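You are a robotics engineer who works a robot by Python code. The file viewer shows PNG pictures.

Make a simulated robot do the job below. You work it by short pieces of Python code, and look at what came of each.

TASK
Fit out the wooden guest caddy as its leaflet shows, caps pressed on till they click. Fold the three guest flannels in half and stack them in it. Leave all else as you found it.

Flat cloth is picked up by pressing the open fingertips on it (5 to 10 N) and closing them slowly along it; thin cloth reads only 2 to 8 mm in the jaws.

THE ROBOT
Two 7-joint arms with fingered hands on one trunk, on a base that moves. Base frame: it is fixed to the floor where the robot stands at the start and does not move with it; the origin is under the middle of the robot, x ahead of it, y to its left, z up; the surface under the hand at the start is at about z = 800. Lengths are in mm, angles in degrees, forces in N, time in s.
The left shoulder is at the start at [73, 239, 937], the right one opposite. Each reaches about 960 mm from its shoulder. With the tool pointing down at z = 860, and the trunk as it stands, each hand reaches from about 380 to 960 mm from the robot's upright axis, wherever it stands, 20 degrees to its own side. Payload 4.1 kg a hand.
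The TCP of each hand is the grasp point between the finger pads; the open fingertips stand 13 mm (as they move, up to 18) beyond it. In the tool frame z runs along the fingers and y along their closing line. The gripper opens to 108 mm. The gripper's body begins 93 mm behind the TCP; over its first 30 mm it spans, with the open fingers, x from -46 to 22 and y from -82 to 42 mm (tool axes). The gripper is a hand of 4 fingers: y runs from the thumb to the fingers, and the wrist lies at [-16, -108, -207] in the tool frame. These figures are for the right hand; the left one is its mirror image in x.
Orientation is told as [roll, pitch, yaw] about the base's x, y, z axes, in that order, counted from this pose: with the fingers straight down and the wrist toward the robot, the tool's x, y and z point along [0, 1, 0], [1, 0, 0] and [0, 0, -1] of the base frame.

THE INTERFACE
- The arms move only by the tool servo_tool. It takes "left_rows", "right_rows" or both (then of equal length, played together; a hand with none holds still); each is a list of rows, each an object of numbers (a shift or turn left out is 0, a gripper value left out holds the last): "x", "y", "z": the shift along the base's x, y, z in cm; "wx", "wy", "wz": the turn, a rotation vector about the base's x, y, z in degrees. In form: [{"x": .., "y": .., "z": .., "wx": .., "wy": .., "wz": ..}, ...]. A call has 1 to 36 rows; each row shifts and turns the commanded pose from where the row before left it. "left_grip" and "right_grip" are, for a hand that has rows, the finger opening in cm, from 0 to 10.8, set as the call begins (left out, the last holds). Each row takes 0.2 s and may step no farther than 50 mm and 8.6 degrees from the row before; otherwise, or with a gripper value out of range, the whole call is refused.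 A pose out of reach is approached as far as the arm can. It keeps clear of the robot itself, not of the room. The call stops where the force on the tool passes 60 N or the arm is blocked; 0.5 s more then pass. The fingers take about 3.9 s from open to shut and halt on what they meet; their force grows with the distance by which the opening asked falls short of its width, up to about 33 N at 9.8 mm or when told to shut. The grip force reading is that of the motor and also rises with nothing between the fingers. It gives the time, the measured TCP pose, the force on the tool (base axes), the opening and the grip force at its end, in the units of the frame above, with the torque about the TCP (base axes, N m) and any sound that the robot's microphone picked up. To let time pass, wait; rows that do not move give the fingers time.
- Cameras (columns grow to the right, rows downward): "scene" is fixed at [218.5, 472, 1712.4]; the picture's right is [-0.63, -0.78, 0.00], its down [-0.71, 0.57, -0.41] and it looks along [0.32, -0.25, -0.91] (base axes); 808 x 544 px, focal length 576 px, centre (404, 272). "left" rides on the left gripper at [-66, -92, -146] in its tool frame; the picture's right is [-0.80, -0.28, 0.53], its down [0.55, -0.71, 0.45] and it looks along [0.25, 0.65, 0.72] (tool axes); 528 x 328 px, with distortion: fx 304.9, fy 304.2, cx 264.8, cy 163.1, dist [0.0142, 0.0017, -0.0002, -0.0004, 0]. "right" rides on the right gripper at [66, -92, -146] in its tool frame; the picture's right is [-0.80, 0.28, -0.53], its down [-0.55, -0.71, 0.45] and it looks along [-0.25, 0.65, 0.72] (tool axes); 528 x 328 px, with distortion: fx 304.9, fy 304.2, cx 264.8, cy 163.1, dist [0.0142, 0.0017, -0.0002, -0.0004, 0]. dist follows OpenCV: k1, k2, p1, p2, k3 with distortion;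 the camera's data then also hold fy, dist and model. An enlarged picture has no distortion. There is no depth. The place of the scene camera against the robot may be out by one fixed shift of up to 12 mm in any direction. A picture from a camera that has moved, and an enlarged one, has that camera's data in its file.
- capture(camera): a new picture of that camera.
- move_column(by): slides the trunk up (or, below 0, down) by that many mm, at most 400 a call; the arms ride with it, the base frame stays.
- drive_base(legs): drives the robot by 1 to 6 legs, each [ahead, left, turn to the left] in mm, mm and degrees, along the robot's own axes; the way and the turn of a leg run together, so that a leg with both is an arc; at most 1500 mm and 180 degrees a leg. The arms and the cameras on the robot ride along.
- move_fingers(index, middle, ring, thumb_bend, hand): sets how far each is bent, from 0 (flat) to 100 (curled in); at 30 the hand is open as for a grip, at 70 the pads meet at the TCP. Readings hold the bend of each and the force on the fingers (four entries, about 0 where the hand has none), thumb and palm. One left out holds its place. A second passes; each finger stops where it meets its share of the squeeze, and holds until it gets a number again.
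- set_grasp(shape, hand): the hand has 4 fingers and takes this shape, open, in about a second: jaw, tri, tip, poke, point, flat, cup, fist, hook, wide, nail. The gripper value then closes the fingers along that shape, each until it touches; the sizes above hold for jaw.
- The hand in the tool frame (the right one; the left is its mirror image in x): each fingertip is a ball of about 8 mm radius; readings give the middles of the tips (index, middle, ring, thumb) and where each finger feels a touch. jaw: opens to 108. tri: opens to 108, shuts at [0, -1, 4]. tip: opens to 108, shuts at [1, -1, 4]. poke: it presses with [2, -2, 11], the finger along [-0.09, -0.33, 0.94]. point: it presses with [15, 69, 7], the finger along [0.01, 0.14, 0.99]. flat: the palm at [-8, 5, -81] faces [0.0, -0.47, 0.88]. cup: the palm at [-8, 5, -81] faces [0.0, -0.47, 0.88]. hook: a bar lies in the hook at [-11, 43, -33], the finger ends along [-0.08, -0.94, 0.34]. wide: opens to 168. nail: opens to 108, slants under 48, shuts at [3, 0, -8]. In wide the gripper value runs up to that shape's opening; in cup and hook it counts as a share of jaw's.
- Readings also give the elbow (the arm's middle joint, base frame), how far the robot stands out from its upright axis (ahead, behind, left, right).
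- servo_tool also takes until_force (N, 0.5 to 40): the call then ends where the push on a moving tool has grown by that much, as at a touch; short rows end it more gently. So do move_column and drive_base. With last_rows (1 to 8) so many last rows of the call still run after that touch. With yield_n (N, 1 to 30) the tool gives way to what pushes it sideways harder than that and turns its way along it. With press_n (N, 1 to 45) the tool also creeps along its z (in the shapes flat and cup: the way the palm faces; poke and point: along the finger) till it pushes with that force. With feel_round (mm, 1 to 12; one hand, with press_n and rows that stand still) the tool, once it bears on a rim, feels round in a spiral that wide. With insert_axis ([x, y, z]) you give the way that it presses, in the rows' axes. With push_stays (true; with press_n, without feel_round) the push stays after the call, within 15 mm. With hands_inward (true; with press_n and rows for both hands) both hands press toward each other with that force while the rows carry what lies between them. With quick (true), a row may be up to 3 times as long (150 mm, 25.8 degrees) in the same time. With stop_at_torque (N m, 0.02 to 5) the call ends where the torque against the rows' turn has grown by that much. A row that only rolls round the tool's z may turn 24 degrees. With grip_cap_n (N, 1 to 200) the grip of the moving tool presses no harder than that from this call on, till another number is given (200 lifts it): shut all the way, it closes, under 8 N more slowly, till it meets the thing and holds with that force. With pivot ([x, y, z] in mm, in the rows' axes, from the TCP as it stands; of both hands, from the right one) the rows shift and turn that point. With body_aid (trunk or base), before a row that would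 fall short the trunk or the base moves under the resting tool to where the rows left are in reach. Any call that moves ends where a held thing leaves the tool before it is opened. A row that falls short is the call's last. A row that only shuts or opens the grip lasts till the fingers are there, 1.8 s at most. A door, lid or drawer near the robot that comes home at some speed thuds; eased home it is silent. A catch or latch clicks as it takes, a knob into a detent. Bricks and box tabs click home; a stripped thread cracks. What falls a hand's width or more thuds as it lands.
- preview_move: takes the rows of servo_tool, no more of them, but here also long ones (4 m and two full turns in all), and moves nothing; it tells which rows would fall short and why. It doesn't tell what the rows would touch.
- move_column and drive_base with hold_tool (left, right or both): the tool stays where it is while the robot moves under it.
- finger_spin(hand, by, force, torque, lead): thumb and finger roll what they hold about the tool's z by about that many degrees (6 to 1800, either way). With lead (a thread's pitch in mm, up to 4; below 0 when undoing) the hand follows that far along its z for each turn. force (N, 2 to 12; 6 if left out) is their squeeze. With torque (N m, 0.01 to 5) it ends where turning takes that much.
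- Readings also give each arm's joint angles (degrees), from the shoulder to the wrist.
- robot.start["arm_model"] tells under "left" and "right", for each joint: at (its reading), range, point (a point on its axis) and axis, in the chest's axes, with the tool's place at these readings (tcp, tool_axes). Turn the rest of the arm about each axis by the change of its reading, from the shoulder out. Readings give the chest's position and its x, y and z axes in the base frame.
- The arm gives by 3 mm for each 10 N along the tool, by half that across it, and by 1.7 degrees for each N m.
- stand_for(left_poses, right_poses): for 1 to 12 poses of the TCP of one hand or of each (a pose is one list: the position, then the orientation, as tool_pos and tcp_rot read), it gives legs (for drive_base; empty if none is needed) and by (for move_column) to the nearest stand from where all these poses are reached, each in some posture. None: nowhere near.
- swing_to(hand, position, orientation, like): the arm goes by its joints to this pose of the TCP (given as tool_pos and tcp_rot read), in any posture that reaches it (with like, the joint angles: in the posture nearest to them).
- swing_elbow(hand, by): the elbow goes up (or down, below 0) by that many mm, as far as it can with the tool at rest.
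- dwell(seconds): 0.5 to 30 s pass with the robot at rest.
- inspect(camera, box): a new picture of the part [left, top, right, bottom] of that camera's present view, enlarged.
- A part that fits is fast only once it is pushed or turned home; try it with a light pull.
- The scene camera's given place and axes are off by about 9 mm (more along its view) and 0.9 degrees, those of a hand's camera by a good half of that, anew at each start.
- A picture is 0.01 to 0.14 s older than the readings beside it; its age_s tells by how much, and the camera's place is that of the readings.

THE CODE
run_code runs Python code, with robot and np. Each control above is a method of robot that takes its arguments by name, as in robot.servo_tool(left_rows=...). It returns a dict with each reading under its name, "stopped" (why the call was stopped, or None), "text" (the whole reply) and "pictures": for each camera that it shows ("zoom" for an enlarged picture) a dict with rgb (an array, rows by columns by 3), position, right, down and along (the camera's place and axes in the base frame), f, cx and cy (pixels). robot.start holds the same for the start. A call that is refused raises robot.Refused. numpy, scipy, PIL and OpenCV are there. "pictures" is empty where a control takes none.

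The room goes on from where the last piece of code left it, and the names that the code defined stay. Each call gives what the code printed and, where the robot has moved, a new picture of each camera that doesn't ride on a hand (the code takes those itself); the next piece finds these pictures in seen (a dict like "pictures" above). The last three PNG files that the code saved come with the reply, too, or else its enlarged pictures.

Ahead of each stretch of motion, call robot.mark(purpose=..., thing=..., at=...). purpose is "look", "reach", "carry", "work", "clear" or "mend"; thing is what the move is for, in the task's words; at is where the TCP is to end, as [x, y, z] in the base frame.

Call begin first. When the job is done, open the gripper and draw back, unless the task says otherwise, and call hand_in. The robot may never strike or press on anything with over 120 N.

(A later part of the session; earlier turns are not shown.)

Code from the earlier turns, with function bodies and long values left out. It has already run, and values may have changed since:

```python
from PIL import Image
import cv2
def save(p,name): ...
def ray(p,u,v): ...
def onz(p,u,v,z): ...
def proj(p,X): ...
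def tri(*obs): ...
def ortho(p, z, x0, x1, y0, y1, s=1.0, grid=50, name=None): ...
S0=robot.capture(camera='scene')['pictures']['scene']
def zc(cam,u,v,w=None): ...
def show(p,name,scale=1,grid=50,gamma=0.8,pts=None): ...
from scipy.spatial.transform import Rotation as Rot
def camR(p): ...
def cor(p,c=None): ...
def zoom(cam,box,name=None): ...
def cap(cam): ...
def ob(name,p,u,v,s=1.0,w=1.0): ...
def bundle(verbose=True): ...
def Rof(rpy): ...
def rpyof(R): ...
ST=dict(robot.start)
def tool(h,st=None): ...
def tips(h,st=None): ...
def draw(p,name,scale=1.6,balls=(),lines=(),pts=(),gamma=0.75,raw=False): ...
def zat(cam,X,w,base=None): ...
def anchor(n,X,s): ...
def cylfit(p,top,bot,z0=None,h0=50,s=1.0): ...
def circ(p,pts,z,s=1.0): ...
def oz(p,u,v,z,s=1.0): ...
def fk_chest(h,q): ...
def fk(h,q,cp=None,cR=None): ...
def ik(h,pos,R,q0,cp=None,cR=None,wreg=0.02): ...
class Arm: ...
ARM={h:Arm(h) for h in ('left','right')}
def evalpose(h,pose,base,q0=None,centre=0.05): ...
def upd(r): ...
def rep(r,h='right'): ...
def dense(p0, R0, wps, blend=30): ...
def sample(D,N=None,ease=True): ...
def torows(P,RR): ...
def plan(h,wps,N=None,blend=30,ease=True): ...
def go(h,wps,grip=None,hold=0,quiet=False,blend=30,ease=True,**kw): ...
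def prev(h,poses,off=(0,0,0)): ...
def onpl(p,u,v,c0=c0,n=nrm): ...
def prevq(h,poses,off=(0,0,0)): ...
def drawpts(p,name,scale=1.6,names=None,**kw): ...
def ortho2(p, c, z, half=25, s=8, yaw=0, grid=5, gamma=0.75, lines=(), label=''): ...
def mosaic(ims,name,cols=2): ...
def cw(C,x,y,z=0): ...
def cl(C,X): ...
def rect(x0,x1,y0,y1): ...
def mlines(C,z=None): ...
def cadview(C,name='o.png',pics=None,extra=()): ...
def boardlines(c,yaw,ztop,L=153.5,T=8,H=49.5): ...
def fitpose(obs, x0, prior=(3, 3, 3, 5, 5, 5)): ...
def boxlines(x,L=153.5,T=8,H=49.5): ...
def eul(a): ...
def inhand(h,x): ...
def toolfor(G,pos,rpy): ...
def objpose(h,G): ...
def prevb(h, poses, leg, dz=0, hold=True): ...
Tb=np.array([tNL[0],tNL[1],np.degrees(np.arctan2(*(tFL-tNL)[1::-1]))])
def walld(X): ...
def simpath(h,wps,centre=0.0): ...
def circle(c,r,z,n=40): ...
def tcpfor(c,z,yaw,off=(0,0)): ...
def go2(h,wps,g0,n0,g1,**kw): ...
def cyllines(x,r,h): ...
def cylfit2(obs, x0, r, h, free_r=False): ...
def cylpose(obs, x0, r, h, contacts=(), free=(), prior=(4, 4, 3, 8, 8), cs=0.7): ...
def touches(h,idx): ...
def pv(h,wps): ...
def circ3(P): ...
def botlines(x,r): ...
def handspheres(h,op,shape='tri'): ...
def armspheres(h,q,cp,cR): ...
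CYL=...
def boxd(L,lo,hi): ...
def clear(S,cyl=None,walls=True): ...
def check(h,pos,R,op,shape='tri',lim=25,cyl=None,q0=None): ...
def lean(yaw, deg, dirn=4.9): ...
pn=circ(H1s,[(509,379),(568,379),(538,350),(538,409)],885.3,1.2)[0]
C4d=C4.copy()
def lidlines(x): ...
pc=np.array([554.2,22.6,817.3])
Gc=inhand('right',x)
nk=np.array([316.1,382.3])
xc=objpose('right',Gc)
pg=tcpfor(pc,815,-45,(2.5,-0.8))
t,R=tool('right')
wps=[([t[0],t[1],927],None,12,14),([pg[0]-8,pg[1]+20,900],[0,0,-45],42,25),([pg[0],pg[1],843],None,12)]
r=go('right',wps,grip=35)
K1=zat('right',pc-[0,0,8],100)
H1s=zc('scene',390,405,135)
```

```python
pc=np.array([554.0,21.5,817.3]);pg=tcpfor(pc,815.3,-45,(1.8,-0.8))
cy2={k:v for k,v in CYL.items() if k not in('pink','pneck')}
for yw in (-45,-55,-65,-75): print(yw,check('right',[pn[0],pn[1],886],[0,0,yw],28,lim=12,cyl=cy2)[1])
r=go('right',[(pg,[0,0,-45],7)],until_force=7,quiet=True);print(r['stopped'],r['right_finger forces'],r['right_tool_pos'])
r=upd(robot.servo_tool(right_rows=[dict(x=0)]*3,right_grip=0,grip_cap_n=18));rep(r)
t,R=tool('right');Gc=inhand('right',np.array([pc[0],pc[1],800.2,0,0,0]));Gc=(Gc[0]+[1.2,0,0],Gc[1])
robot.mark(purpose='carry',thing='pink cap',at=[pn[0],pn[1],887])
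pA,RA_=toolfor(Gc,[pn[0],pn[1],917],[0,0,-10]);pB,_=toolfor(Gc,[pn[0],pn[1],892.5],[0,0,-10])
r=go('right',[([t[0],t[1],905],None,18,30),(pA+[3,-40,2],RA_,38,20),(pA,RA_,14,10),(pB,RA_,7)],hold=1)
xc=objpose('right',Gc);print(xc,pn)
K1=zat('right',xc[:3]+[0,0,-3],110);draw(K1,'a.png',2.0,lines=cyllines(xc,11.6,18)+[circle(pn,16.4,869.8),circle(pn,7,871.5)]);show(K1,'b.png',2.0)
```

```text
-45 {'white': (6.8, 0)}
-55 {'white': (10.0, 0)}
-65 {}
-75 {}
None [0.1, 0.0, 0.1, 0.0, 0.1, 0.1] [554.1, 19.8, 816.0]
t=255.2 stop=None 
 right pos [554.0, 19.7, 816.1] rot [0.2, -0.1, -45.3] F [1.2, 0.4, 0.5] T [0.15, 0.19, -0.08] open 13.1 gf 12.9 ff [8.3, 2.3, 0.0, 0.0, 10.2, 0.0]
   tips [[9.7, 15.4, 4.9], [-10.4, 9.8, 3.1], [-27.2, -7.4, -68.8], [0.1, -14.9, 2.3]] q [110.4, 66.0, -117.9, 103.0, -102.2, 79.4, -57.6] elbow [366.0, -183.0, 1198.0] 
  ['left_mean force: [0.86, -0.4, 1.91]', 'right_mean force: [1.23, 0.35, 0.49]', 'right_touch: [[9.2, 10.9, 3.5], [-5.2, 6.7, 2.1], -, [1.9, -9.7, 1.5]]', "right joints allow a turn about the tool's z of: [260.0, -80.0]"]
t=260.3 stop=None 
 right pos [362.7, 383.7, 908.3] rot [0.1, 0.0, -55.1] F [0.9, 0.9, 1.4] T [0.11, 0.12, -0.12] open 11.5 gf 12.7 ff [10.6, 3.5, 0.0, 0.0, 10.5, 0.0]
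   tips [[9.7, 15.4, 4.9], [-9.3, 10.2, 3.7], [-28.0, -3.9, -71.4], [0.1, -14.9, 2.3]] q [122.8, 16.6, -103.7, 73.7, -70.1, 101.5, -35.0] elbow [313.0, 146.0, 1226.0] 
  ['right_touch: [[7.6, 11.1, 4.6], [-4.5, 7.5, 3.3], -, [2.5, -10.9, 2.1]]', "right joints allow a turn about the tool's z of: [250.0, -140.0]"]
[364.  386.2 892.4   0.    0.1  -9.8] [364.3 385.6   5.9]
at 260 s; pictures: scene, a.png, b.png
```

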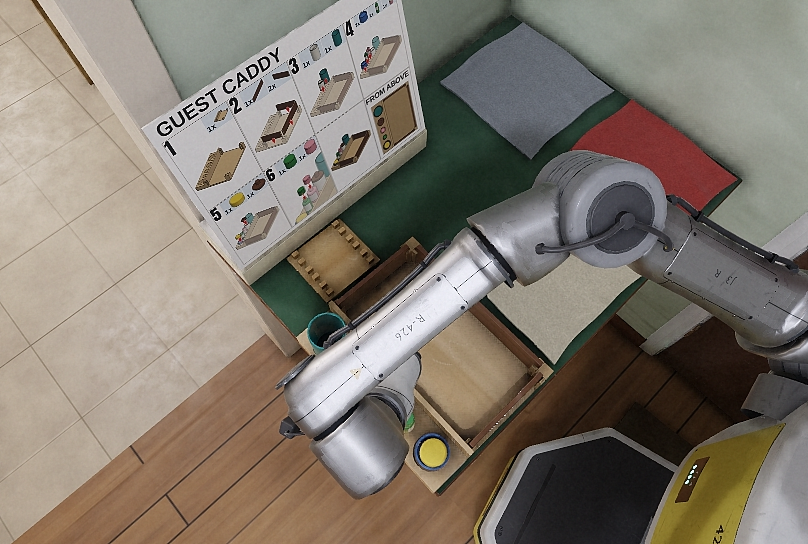

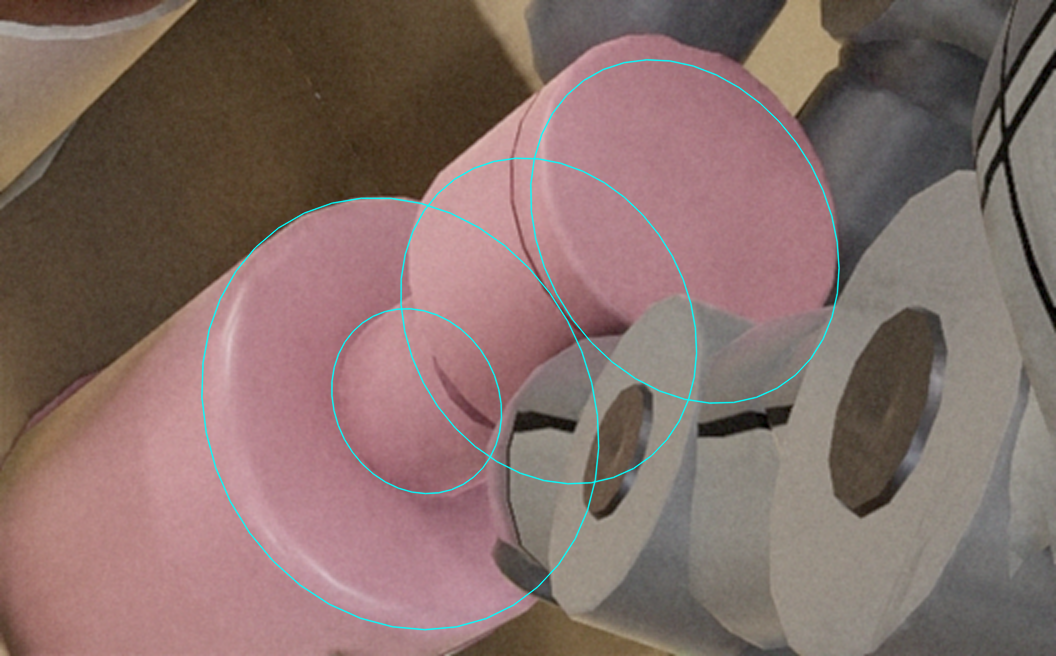

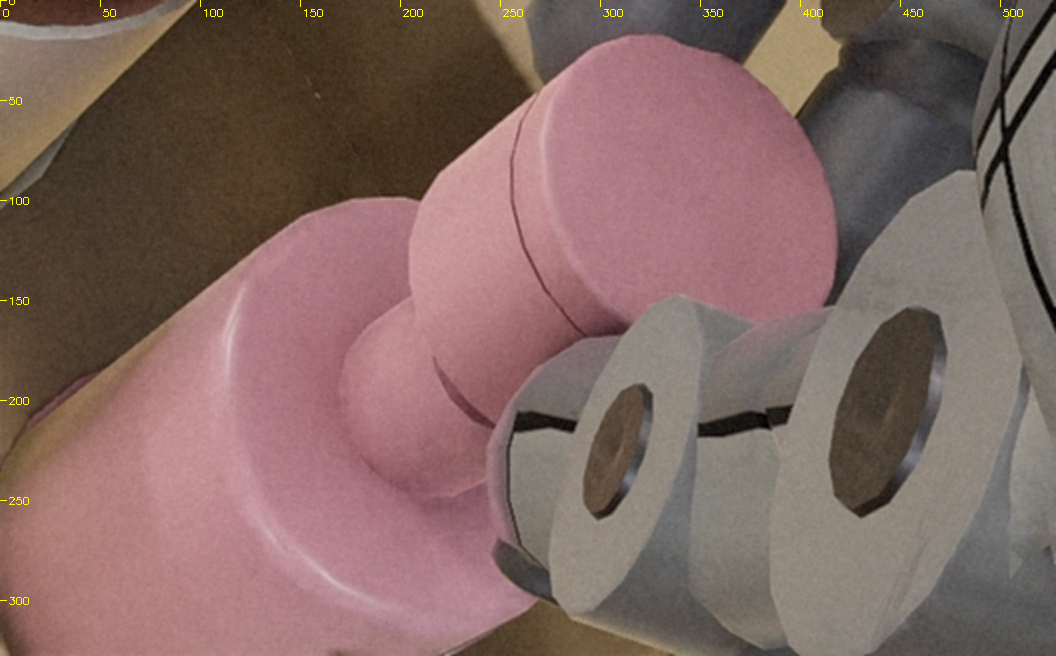

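```python
capo=[(K1,2,'side',[(500,120),(445,167),(560,72)]),(K1,2,(0.2,-0.1),[(409,260),(416,315),(445,380),(485,420),(420,205)]),(K1,2,(-1.4,-0.3),[(645,34),(740,62),(810,140),(837,240)]),(K1,2,(-4.0,0),[(511,180),(526,255),(580,330),(522,120)])]
x=cylpose(capo,xc,11.5,18.2,touches('right',[0,3]),prior=(4,4,0.7,3,3),cs=1.0,free='rh');print(x,xc)
xbt=cylpose([(K1,2,'side',[(200,291),(120,357),(490,630)]),(K1,2,(60,-9.6),[(339,385),(360,455),(430,497),(360,335)])],[pn[0],pn[1],811.5,0,0],16.4,58,prior=(3,3,0.5,0.5,0.5),free='r');print(xbt)
x[3:5]*=0.7;Gc=inhand('right',x);nk2=(xbt[:2]+eul(xbt[3:])[:2,2]*70)*0.7+pn[:2]*0.3;print(nk2)
p1,R1_=toolfor(Gc,[nk2[0],nk2[1],889],[0,0,0]);p2,_=toolfor(Gc,[nk2[0],nk2[1],870],[0,0,0])
r=go('right',[(p1,R1_,1.8,0.7),(p2,R1_,3)],until_force=7)
xc=objpose('right',Gc);print(xc)
K1=zat('right',np.array([nk2[0],nk2[1],880]),110);draw(K1,'a.png',2.0,lines=cyllines(xc,11.5,18))
```

```text
res [ 0.1 -0.1 -0.3 -0.3 -0.3  0.3  0.1  0.1  0.3  0.2 -0.2 -0.1  0.   0.2 -0.2  0.1  0.3  0.4] sd [0.3 0.5 0.6 1.7 1.  0.2 0.7] dr,dh [0.1 0.2]
[365.3 384.8 892.5  -0.4   1.4   0. ] [364.  386.2 892.4   0.    0.1  -9.8]
res [ 0.5  0.   0.2  0.   0.  -0.1 -0.4] sd [0.4 0.8 0.5 0.5 0.4 0.2 2. ] dr,dh [0.4 0. ]
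[363.9 385.  811.5   0.   -0.1   0. ]
[364.  385.2]
t=263.2 stop=stopped in row 10 (right hand): the force on the tool changed by as much as was asked; the commanded pose now lies on the row's line, as far along as the tool got 
 right pos [361.3, 384.2, 890.0] rot [0.9, -0.3, -55.1] F [-0.4, -1.0, 1.8] T [0.17, -0.12, 0.01] open 11.5 gf 17.9 ff [13.3, 3.3, 0.0, 0.0, 15.6, 0.0]
   tips [[9.7, 15.4, 4.9], [-10.0, 8.5, 4.4], [-28.0, -3.9, -71.4], [0.1, -14.9, 2.3]] q [121.7, 15.6, -104.2, 74.7, -71.1, 100.1, -32.9] elbow [315.0, 151.0, 1217.0] 
  ['right_touch: [[8.6, 10.2, 4.1], [-5.1, 6.1, 2.8], -, [2.4, -10.0, 2.1]]', "right joints allow a turn about the tool's z of: [250.0, -140.0]", "stopped in row 10 (right hand): the force on the tool changed by as much as was asked; the commanded pose now lies on the row's line, as far along as the tool got"]
[364.1 385.4 874.2  -0.1   0.1   0. ]
at 263 s; pictures: scene, a.png
```

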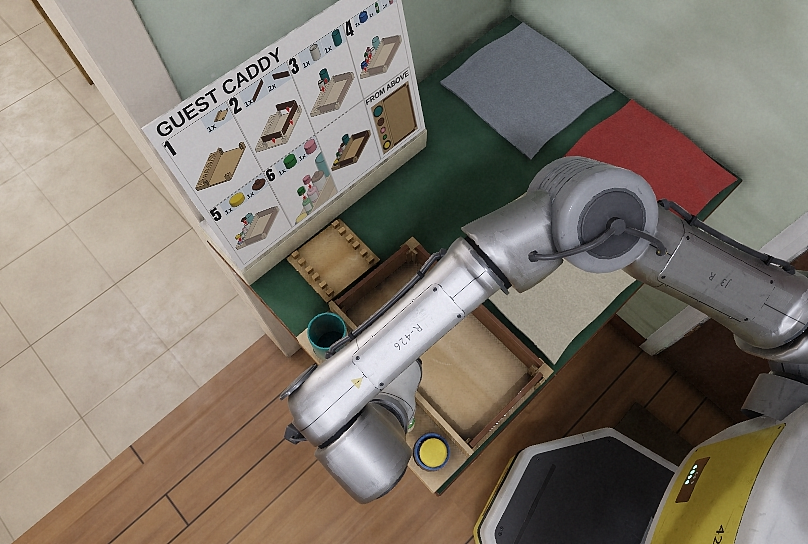

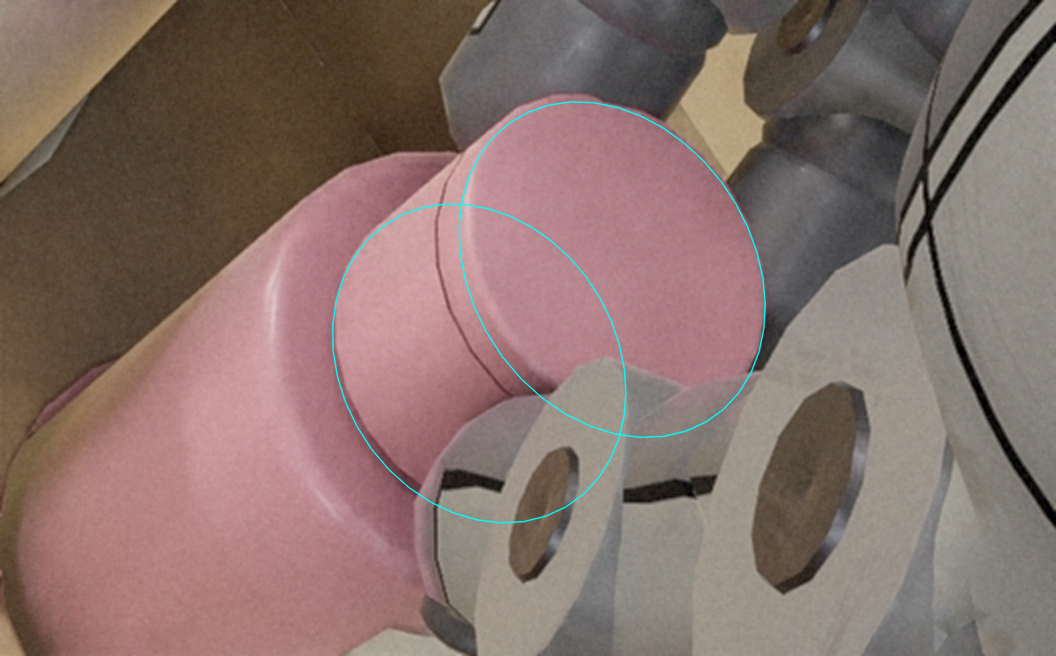

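```python
t,R=tool('right')
robot.mark(purpose='work',thing='pink cap, pressed on till it clicks',at=[t[0],t[1],t[2]-3])
r=upd(robot.servo_tool(right_rows=[dict(x=0)]*6,press_n=22));rep(r)
print(objpose('right',Gc))
K1=zat('right',np.array([nk2[0],nk2[1],870]),130);draw(K1,'b.png',2.0,lines=[circle(nk2,16.4,869.8)])
if 'snap' in r['text']:
    robot.mark(purpose='work',thing='pink cap, light pull to check',at=[t[0],t[1],t[2]+3])
    r=upd(robot.servo_tool(right_rows=[dict(z=0.37)]*4));rep(r);print(objpose('right',Gc))
    K1=zat('right',np.array([nk2[0],nk2[1],870]),130);draw(K1,'a.png',2.0,lines=[circle(nk2,16.4,869.8)])
```

```text
t=264.9 stop=None 
 right pos [360.4, 383.8, 885.8] rot [1.3, -0.4, -55.2] F [-1.5, -0.7, 20.7] T [0.32, -0.1, 0.0] open 12.8 gf 18.0 ff [14.4, 6.0, 0.0, 0.1, 19.0, 0.0]
   tips [[11.4, 14.0, 3.9], [-9.8, 7.8, 1.4], [-28.0, -3.9, -71.4], [0.0, -15.1, 2.3]] q [121.3, 15.4, -104.3, 74.8, -71.6, 99.7, -32.3] elbow [316.0, 152.0, 1215.0] 
  ['left_mean force: [1.07, -1.58, 0.86]', 'right_mean force: [-0.3, -0.64, 16.23]', 'right_touch: [[8.7, 11.4, 4.7], [-5.1, 5.5, 3.7], -, [1.7, -10.0, 2.3]]', "right joints allow a turn about the tool's z of: [270.0, -140.0]", 'heard: snap']
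[363.3 385.  870.1   0.1  -0.3  -0.1]
t=266.2 stop=None 
 right pos [361.3, 383.7, 891.7] rot [1.2, -0.2, -55.3] F [0.9, -0.1, -2.0] T [0.13, 0.15, -0.14] open 11.8 gf 12.6 ff [9.1, 5.2, 0.1, 0.1, 10.4, 0.0]
   tips [[9.6, 16.2, 5.1], [-9.4, 7.6, 1.3], [-28.0, -3.9, -71.4], [0.0, -15.1, 2.3]] q [121.7, 16.0, -103.9, 75.1, -71.3, 100.1, -32.4] elbow [315.0, 149.0, 1219.0] 
  ['right_touch: [[8.7, 10.2, 3.5], [-5.2, 5.1, 3.8], -, [2.6, -9.4, 2.2]]', "right joints allow a turn about the tool's z of: [240.0, -140.0]"]
[364.1 384.9 875.9   0.2  -0.1  -0.2]
at 266 s; pictures: scene, b.png, a.png
```

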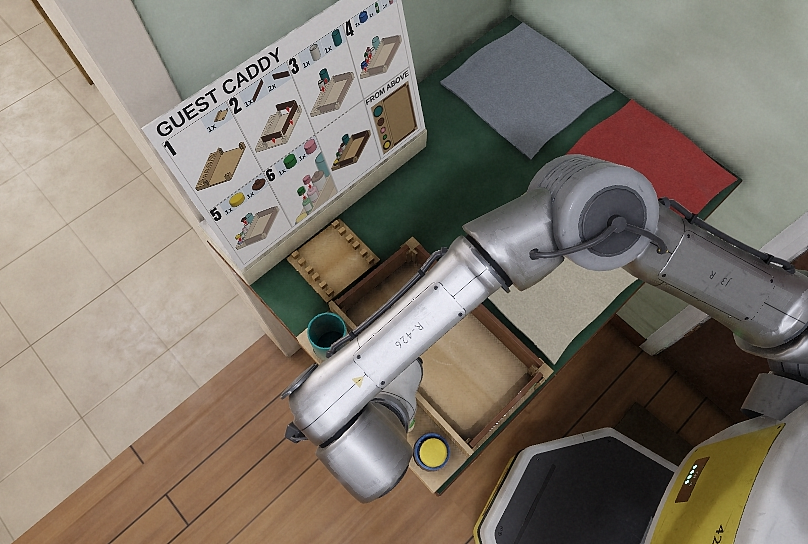

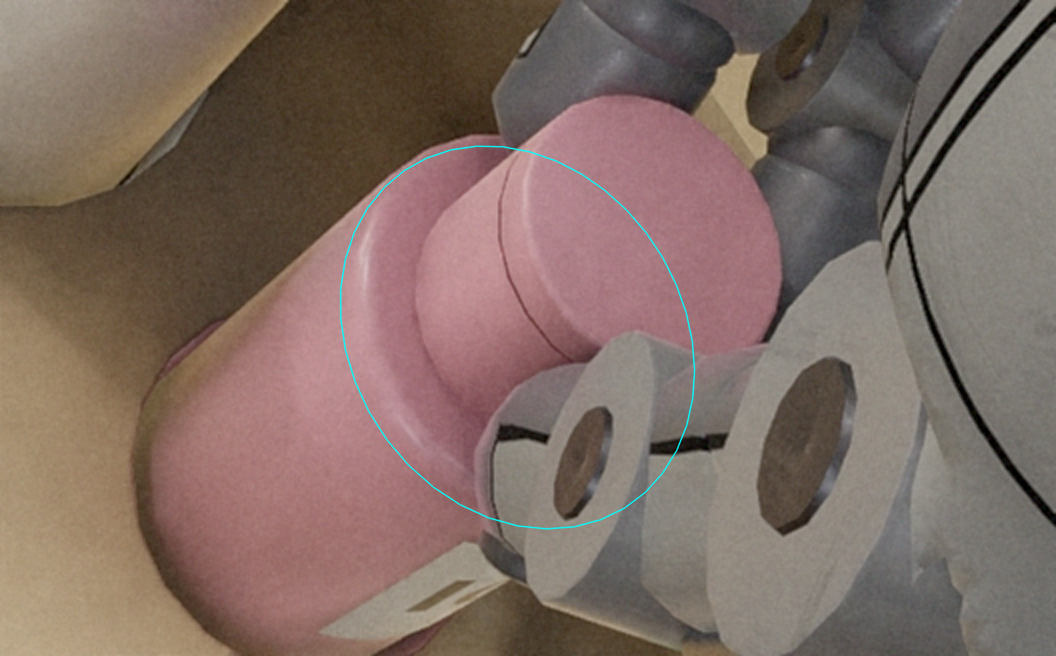

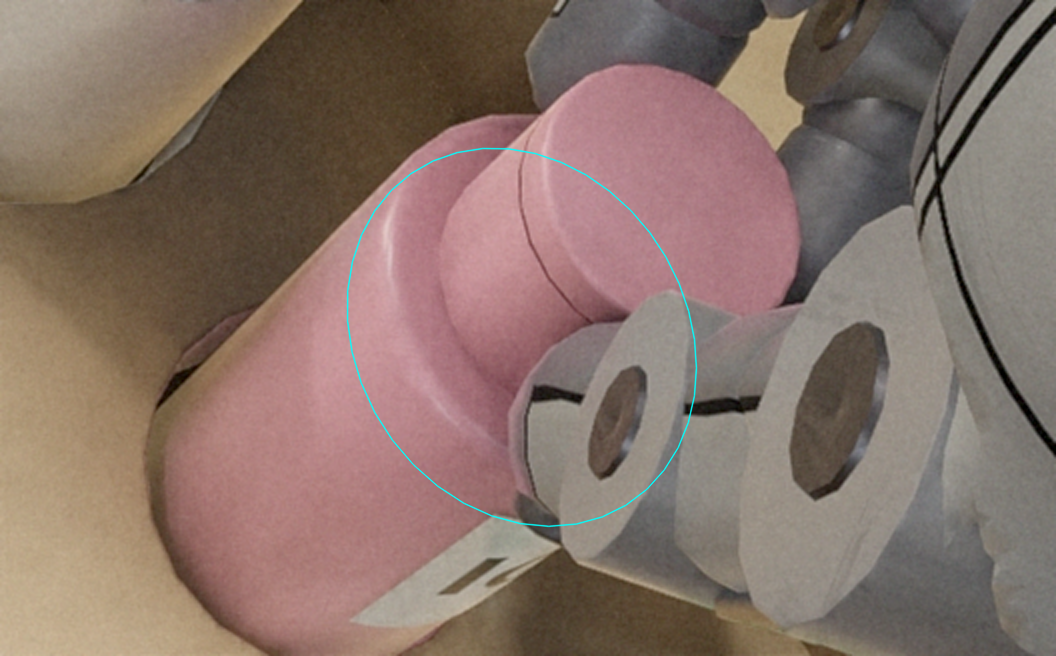

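```python
t,R=tool('right')
robot.mark(purpose='clear',thing='pink cap',at=[t[0],t[1],930])
r=upd(robot.servo_tool(right_rows=[dict(z=-0.25),dict(z=-0.2),dict(z=-0.05)]));print(r['right_tool_pos'],r['right_force'])
r=upd(robot.servo_tool(right_rows=[dict(x=0)],right_grip=3.3));print(r['right_opening'],r['right_finger forces'])
CYL['pneck']=(nk2[0],nk2[1],11.6,890)
# top view in the table's frame, from the earlier unobstructed picture
def topv(p,name,z=803,x0=-40,x1=660,y0=-830,y1=30,s=1.2,lines=(),grid=50,gamma=0.8):
    xs=np.arange(x1,x0,-1/s);ys=np.arange(y1,y0,-1/s);Yl,Xl=np.meshgrid(ys,xs);a=np.radians(Tb[2])
    P=np.stack([Tb[0]+np.cos(a)*Xl-np.sin(a)*Yl,Tb[1]+np.sin(a)*Xl+np.cos(a)*Yl,np.full_like(Xl,z)],-1)
    uv=proj(cor(p),P).astype(np.float32);im=cv2.remap(p['rgb'],uv[...,0],uv[...,1],cv2.INTER_CUBIC);im=((im/255.)**gamma*255).astype(np.uint8).copy();ov=im.copy()
    for x in range(int(np.ceil(x0/grid))*grid,int(x1),grid):
        r_=int(round((x1-x)*s));cv2.line(ov,(0,r_),(im.shape[1],r_),(255,255,0),1);cv2.putText(im,str(x),(2,r_-2),0,0.4,(255,255,0),1)
    for y in range(int(np.ceil(y0/grid))*grid,int(y1),grid):
        c=int(round((y1-y)*s));cv2.line(ov,(c,0),(c,im.shape[0]),(255,255,0),1);cv2.putText(im,str(y),(c+2,12),0,0.4,(255,255,0),1)
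    im=cv2.addWeighted(im,0.78,ov,0.22,0)
    for L in lines: cv2.polylines(im,[(np.array([[(y1-y)*s,(x1-x)*s] for x,y in L])*16).astype(np.int32)],False,(0,255,255),1,cv2.LINE_AA,4)
    Image.fromarray(im).save(name)
topv(S0,'a.png');topv(cap('scene'),'b.png')
print([cl(Tb,cw(C4d,x,y)).round() for x,y in rect(-282,4,-4,157)])
```

```text
[361.2, 384.1, 888.1] [1.2, 0.3, 3.5]
33.9 [0.1, 0.0, 0.1, 0.0, 0.0, 0.1]
[array([  18., -234.]), array([ 304., -234.]), array([305., -73.]), array([ 19., -73.]), array([  18., -234.])]
at 269 s; pictures: scene, a.png, b.png
```

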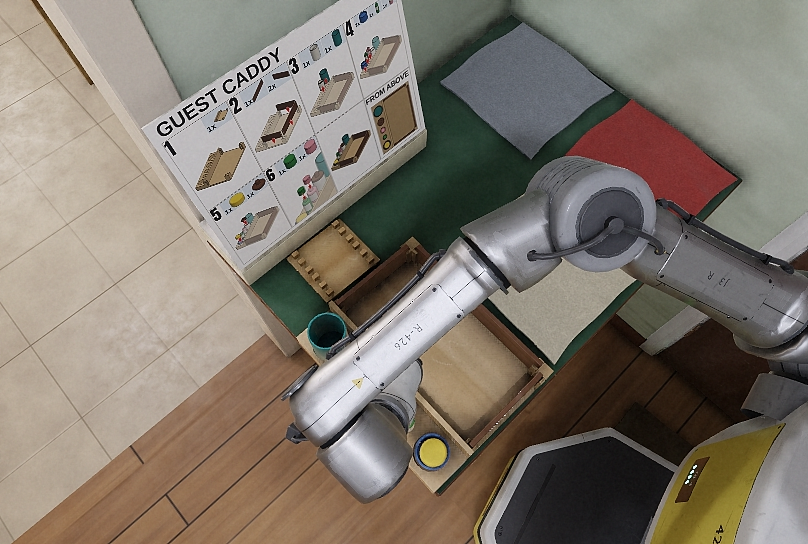

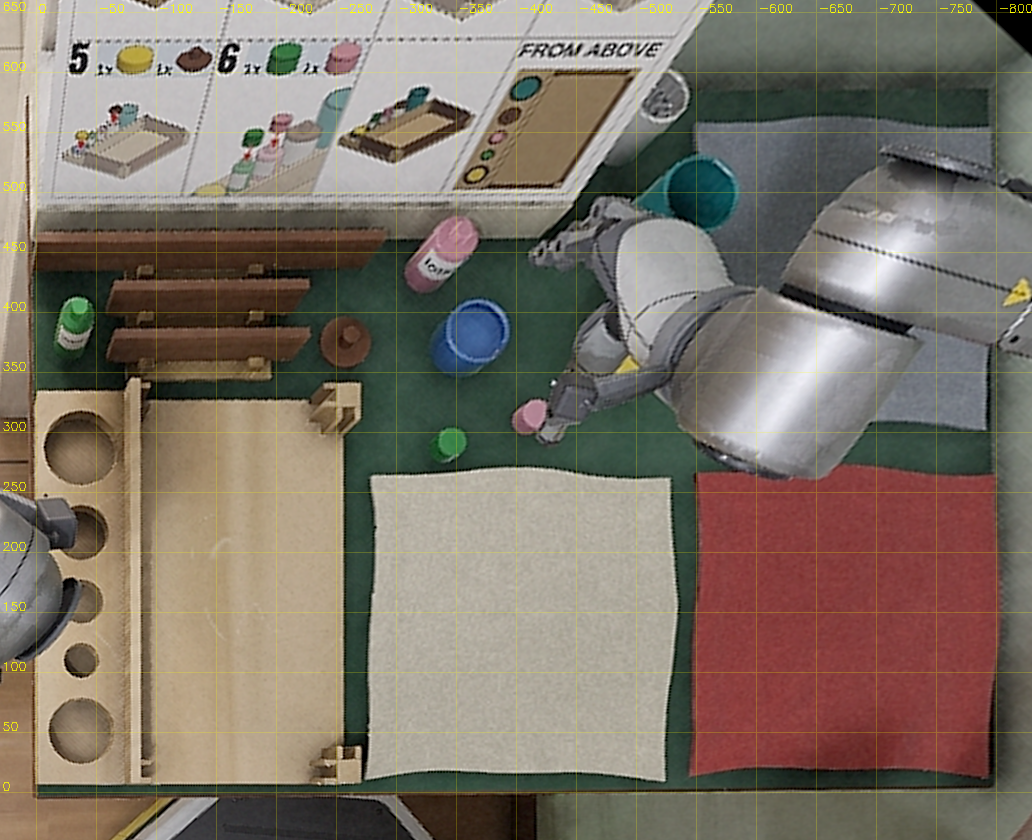

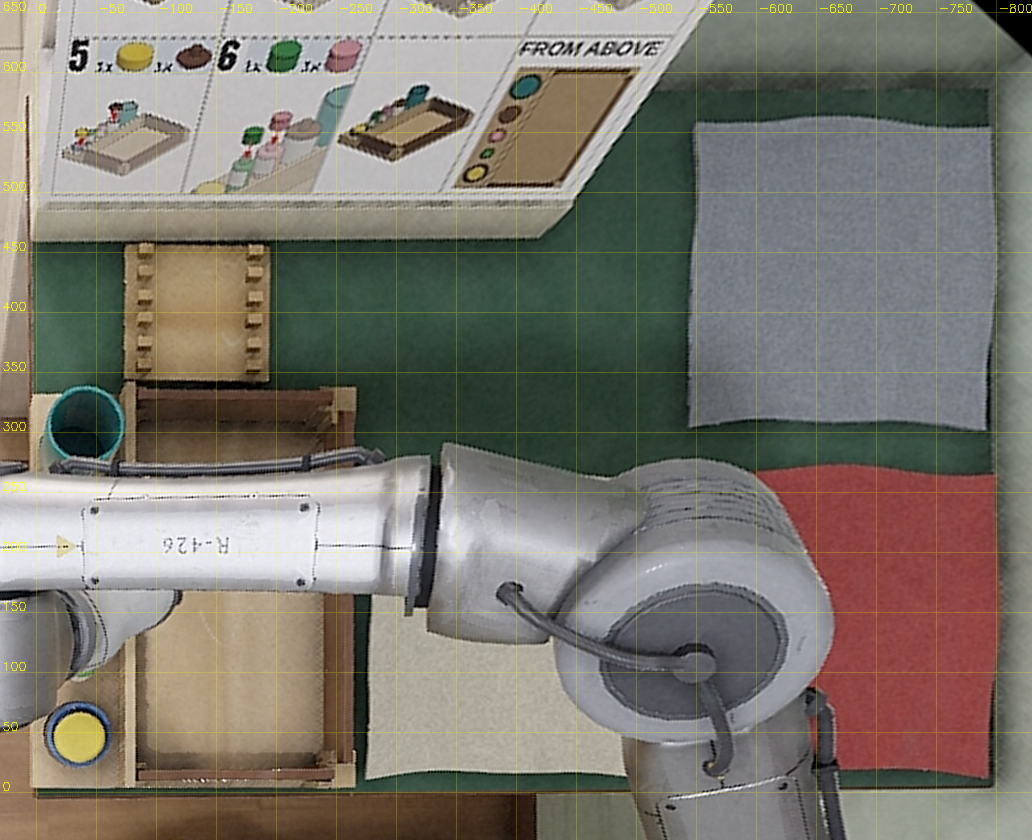

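```python
import inspect as _i
p=cap('scene')
show(p,'scene.png',2)
print(ST.keys())
print(ST.get('text','')[:3000])
```

```text
dict_keys(['stopped', 'text', 'clock', 'left_tool_pos', 'left_tcp_rot', 'left_force', 'left_ft_torque', 'left_opening', 'left_gripper_force', 'left_shape', 'left_bend', 'left_finger forces', 'left_fingertips', 'left_joint angles', 'left_elbow', 'right_tool_pos', 'right_tcp_rot', 'right_force', 'right_ft_torque', 'right_opening', 'right_gripper_force', 'right_shape', 'right_bend', 'right_finger forces', 'right_fingertips', 'right_joint angles', 'right_elbow', 'trunk travel left (down, up)', 'robot x, y, heading', 'stands out', 'chest position', 'chest axes', 'pictures', 'arm_model', 'left_mean force', 'right_mean force', "right joints allow a turn about the tool's z of", 'right_touch', 'stopped in row 6 (right hand)', 'stopped in row 10 (right hand)', 'stopped in row 8 (right hand)', 'stopped in row 4 (right hand)', 'heard'])
clock: 268.8
left_tool_pos: [126.1, 759.9, 1066.1]
left_tcp_rot: [0.0, 0.4, 20.1]
left_force: [-0.2, -2.0, 0.6]
left_mean force: [-0.27, -1.68, 0.44]
left_ft_torque: [0.19, 0.05, 0.17]
left_opening: 107.5
left_gripper_force: 0.1
left_shape: jaw
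left_bend: [30.0, 30.0, 30.0, 30.0]
left_finger forces: [0.0, 0.1, 0.1, 0.0, 0.1, 0.1]
left_fingertips: [[-8.6, 60.6, 4.5], [10.5, 62.6, 4.3], [28.3, 62.1, -0.4], [8.0, -61.6, 1.9]]
left_joint angles: [8.8, 90.3, 38.4, 121.8, 94.2, -99.2, 34.3]
left_elbow: [-231.0, 754.0, 1039.0]
right_tool_pos: [361.3, 383.9, 886.7]
right_tcp_rot: [1.2, -0.2, -55.2]
right_force: [1.2, -0.3, 0.2]
right_mean force: [1.16, -0.16, 1.43]
right_ft_torque: [0.27, 0.2, -0.01]
right_opening: 33.9
right_gripper_force: 0.0
right_shape: tri
right_bend: [58.0, 58.0, 95.0, 57.0]
right_finger forces: [0.1, 0.0, 0.1, 0.0, 0.0, 0.1]
right_fingertips: [[9.4, 23.6, 3.5], [-10.4, 24.3, 4.0], [-26.1, -6.3, -61.1], [-2.3, -25.4, 2.4]]
right_joint angles: [121.3, 15.7, -104.1, 75.1, -71.5, 99.7, -32.2]
right_elbow: [316.0, 150.0, 1216.0]
right joints allow a turn about the tool's z of: [250.0, -140.0]
trunk travel left (down, up): [-519.0, 421.0]
robot x, y, heading: [-122.4, 132.0, 20.0]
stands out: [610.0, 290.0, 700.0, 310.0]
chest position: [-120.9, 136.5, 1012.2]
chest axes: [[0.9395, 0.3427, -0.0033], [-0.3427, 0.9395, -0.0027], [0.0021, 0.0037, 1.0]]
at 269 s; pictures: scene.png
```

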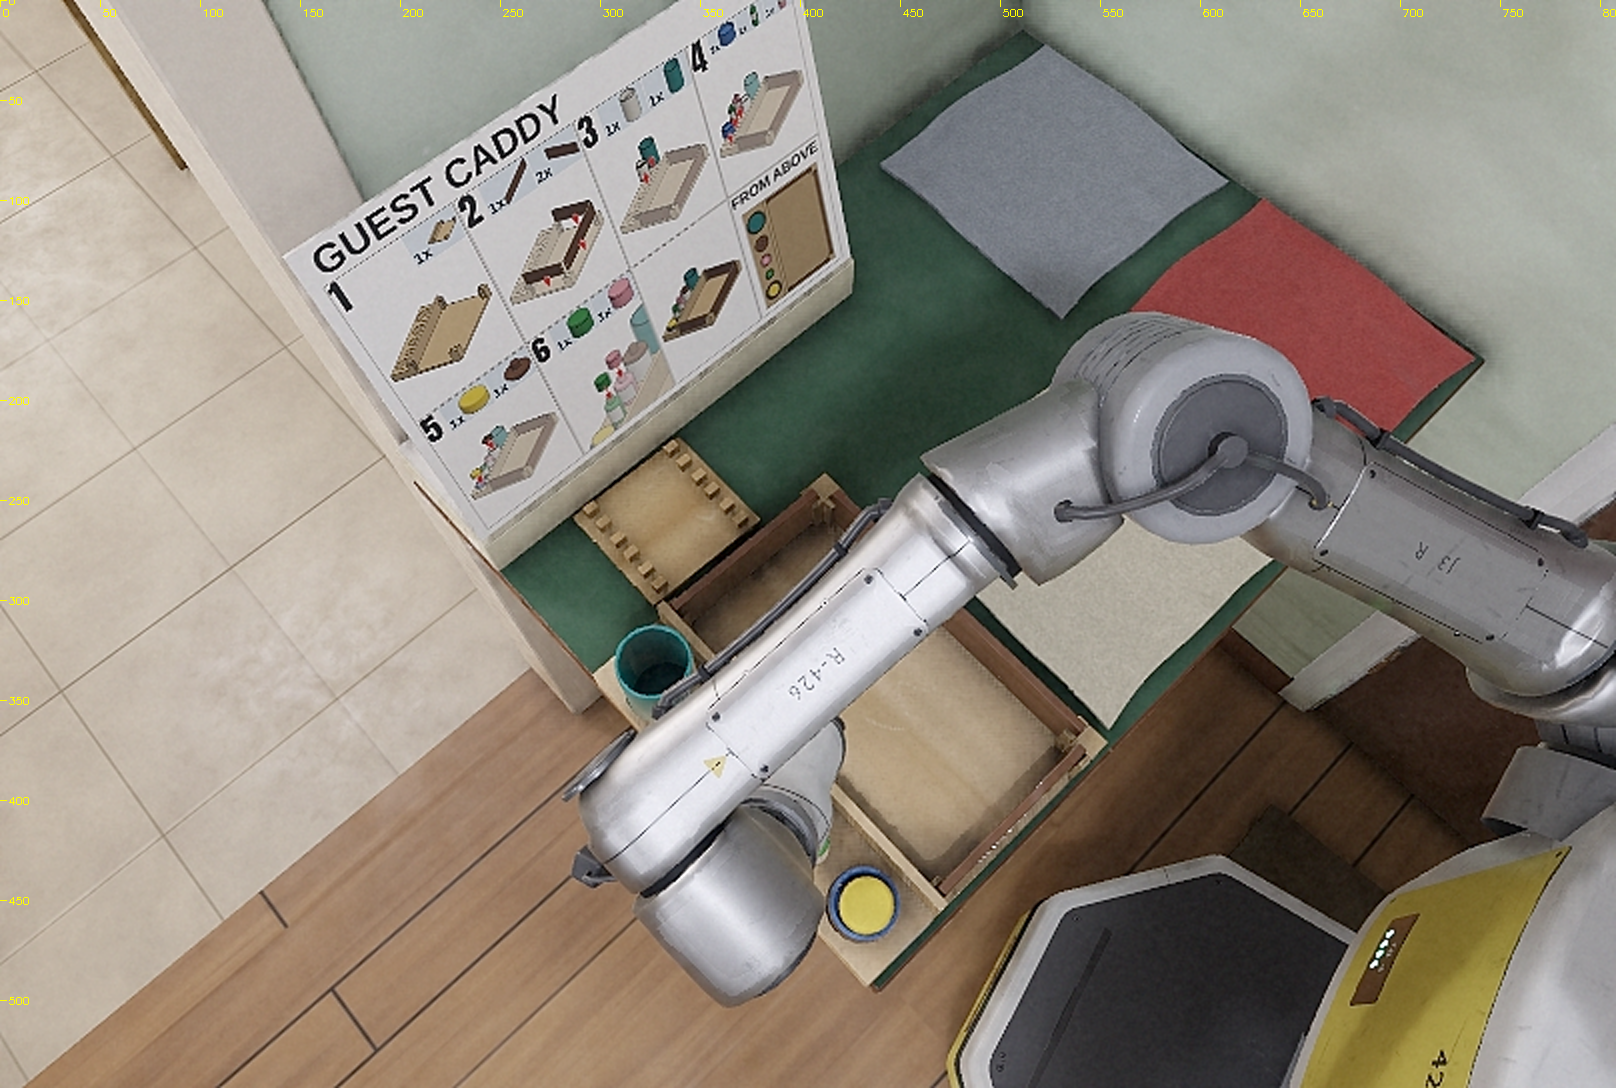

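```python
import dis
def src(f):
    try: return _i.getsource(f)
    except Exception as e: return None
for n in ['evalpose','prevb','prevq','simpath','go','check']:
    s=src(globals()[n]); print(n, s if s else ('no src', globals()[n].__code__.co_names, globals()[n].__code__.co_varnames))
A=ARM['right']; print(type(A), [k for k in dir(A) if not k.startswith('_')])
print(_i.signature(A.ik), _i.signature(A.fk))
print(robot.start['arm_model']['right'])
print(A.fk(np.array(ST['right_joint angles'])))
print(cl(Tb,np.array([-122.4,132,0])))
```

```text
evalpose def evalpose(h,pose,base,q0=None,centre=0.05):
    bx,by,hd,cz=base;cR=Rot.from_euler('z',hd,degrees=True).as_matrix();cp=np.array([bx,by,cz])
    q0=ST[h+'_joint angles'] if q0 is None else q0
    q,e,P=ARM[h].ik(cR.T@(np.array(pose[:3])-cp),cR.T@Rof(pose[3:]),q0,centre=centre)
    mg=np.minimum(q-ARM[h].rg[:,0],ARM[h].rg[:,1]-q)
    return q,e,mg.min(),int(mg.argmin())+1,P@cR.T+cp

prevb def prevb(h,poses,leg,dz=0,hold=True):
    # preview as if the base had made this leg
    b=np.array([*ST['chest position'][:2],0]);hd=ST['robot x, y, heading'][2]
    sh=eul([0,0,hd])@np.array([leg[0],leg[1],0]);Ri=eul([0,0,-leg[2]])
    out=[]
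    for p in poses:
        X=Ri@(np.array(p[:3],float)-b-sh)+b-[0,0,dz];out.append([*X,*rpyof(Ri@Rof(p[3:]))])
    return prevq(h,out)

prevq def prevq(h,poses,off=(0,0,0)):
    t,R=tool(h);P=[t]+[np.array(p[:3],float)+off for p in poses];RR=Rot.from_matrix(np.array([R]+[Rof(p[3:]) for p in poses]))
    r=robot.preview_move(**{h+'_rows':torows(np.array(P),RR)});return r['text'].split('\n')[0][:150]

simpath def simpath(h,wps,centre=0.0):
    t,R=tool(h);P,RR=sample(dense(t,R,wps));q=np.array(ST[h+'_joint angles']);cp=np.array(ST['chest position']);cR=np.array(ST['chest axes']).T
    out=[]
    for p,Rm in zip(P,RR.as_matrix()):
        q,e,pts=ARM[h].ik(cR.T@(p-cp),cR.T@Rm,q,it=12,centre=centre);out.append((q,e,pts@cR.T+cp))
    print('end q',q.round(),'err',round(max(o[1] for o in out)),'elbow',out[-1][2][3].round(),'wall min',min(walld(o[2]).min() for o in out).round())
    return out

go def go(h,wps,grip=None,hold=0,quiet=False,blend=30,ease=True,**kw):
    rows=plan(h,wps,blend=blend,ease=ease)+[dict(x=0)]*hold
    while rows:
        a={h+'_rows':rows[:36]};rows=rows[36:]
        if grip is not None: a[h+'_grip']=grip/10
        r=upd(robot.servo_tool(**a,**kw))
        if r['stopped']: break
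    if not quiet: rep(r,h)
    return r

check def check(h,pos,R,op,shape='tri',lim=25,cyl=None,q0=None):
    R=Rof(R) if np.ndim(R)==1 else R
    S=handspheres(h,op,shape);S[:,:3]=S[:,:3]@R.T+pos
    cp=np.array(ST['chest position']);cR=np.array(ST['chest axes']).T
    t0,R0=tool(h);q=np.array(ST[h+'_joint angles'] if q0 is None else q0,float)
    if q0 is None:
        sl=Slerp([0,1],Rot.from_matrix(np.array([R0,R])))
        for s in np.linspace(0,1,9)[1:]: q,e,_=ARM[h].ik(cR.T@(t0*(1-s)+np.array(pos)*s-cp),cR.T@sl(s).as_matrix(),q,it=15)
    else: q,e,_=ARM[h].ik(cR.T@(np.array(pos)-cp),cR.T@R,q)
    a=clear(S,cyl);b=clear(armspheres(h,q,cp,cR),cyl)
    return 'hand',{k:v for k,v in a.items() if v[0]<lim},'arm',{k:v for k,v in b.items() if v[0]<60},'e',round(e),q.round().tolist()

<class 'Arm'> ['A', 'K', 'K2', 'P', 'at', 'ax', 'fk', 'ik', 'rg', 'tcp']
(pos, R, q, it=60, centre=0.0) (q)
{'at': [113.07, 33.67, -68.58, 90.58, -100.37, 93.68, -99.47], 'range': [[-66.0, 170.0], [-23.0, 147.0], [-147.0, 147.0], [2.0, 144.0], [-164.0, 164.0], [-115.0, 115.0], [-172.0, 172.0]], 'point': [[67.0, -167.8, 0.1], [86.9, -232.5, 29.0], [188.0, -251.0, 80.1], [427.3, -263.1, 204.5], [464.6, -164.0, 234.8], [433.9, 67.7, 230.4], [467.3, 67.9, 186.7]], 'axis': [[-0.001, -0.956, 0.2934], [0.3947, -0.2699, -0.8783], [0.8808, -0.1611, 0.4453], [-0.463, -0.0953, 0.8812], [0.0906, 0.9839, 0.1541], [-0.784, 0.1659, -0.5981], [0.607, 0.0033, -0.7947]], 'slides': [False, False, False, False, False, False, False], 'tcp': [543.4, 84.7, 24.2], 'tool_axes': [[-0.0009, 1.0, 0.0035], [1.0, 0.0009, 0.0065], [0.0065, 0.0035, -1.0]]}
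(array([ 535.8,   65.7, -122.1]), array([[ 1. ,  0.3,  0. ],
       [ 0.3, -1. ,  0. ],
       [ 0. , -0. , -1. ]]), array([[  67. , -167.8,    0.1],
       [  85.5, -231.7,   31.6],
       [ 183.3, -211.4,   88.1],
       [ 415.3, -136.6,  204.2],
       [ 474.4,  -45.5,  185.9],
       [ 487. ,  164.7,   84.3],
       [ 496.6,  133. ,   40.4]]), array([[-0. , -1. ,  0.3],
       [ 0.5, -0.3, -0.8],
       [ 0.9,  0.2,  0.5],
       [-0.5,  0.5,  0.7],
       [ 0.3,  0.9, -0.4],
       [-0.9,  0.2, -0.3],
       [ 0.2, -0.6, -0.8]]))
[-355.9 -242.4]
at 269 s; pictures: none, as the robot has not moved
```

```python
import time,itertools
TY=Tb[2]
def W3(x,y,z): return np.array(cw(Tb,x,y,z),float)
def pairpose(cx,cy,z,yaw=-90,sp=190,ln=0,toe=0):
    # yaw: table-frame direction of tool y; left hand is on the left of that direction. ln>0: hand's top leans toward tool +y
    a=np.radians(yaw);lft=np.array([-np.sin(a),np.cos(a)]);o={}
    for h,s in (('left',1),('right',-1)):
        p=np.array([cx,cy])+s*lft*sp/2
        o[h]=(W3(p[0],p[1],z),lean(yaw+TY-s*toe,-ln,yaw+TY))
    return o
def chest(b): # table frame stand
    return W3(b[0],b[1],b[3]),Rot.from_euler('z',b[2]+TY,degrees=True).as_matrix()
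def mirror(q): return np.array(q,float)
SEED={'right':[np.array(x,float) for x in ([113,34,-69,90,-100,94,-99],[121,16,-104,75,-71,100,-32],[60,30,-40,100,-90,80,-60],[40,50,-30,110,-90,95,-30])]}
SEED['left']=[q*np.array([1,1,-1,1,-1,-1,-1]) for q in SEED['right']]
def solve(h,pose,b,seeds=None):
    cp,cR=chest(b);out=[]
    for q0 in (seeds or SEED[h]):
        q,e,P=ARM[h].ik(cR.T@(pose[0]-cp),cR.T@pose[1],q0,it=40,centre=0.05)
        mg=np.minimum(q-ARM[h].rg[:,0],ARM[h].rg[:,1]-q)
        out.append((e,mg.min(),int(mg.argmin())+1,q))
    out.sort(key=lambda o:(o[0]>2,o[0] if o[0]>2 else -o[1]))
    return out[0]
KEY={'beige':(138.5,-401,816),'red':(140,-672,816),'grey':(431,-670,816),'caddy':(161,-190,830)}
t0=time.time()
for b in [(-356,-242,15,1013),(-330,-330,-20,1013),(-330,-300,-40,1013),(-330,-150,-45,1013),(-330,-400,0,1013),(-330,-330,-20,1150)]:
    print(b)
    for k,c in KEY.items():
        o=pairpose(*c)
        print('  ',k,[(h,)+tuple(np.round(solve(h,o[h],b,SEED[h][:3])[:3],0).tolist()) for h in o])
print(time.time()-t0)
```

```text
(-356, -242, 15, 1013)
   beige [('left', 0.0, 27.0, 2.0), ('right', 0.0, 11.0, 4.0)]
   red [('left', 141.0, 0.0, 2.0), ('right', 0.0, 9.0, 4.0)]
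   grey [('left', 442.0, 0.0, 2.0), ('right', 0.0, 25.0, 6.0)]
   caddy [('left', 0.0, 43.0, 6.0), ('right', 0.0, 27.0, 6.0)]
(-330, -330, -20, 1013)
   beige [('left', 0.0, 19.0, 4.0), ('right', 0.0, 31.0, 6.0)]
   red [('left', 0.0, 48.0, 2.0), ('right', 0.0, 25.0, 4.0)]
   grey [('left', 196.0, 51.0, 6.0), ('right', 0.0, 27.0, 6.0)]
   caddy [('left', 0.0, 20.0, 4.0), ('right', 0.0, 6.0, 2.0)]
(-330, -300, -40, 1013)
   beige [('left', 0.0, 8.0, 4.0), ('right', 0.0, 21.0, 2.0)]
   red [('left', 0.0, 38.0, 4.0), ('right', 0.0, 33.0, 6.0)]
   grey [('left', 36.0, 28.0, 4.0), ('right', 29.0, 0.0, 5.0)]
   caddy [('left', 0.0, 12.0, 4.0), ('right', 47.0, 0.0, 2.0)]
(-330, -150, -45, 1013)
   beige [('left', 0.0, 17.0, 4.0), ('right', 0.0, 34.0, 6.0)]
   red [('left', 0.0, 49.0, 6.0), ('right', 0.0, 35.0, 6.0)]
   grey [('left', 1314.0, 0.0, 1.0), ('right', 83.0, 0.0, 4.0)]
   caddy [('left', 0.0, 8.0, 4.0), ('right', 0.0, 11.0, 2.0)]
(-330, -400, 0, 1013)
   beige [('left', 0.0, 32.0, 4.0), ('right', 0.0, 31.0, 6.0)]
   red [('left', 0.0, 33.0, 2.0), ('right', 0.0, 11.0, 4.0)]
   grey [('left', 285.0, 0.0, 4.0), ('right', 0.0, 25.0, 6.0)]
   caddy [('left', 0.0, 35.0, 4.0), ('right', 0.0, 13.0, 2.0)]
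(-330, -330, -20, 1150)
   beige [('left', 0.0, 25.0, 4.0), ('right', 0.0, 23.0, 2.0)]
   red [('left', 0.0, 42.0, 2.0), ('right', 0.0, 30.0, 4.0)]
   grey [('left', 525.0, 0.0, 4.0), ('right', 0.0, 31.0, 6.0)]
   caddy [('left', 0.0, 23.0, 4.0), ('right', 44.0, 0.0, 2.0)]
1.1926002502441406
at 269 s; pictures: none, as the robot has not moved
```

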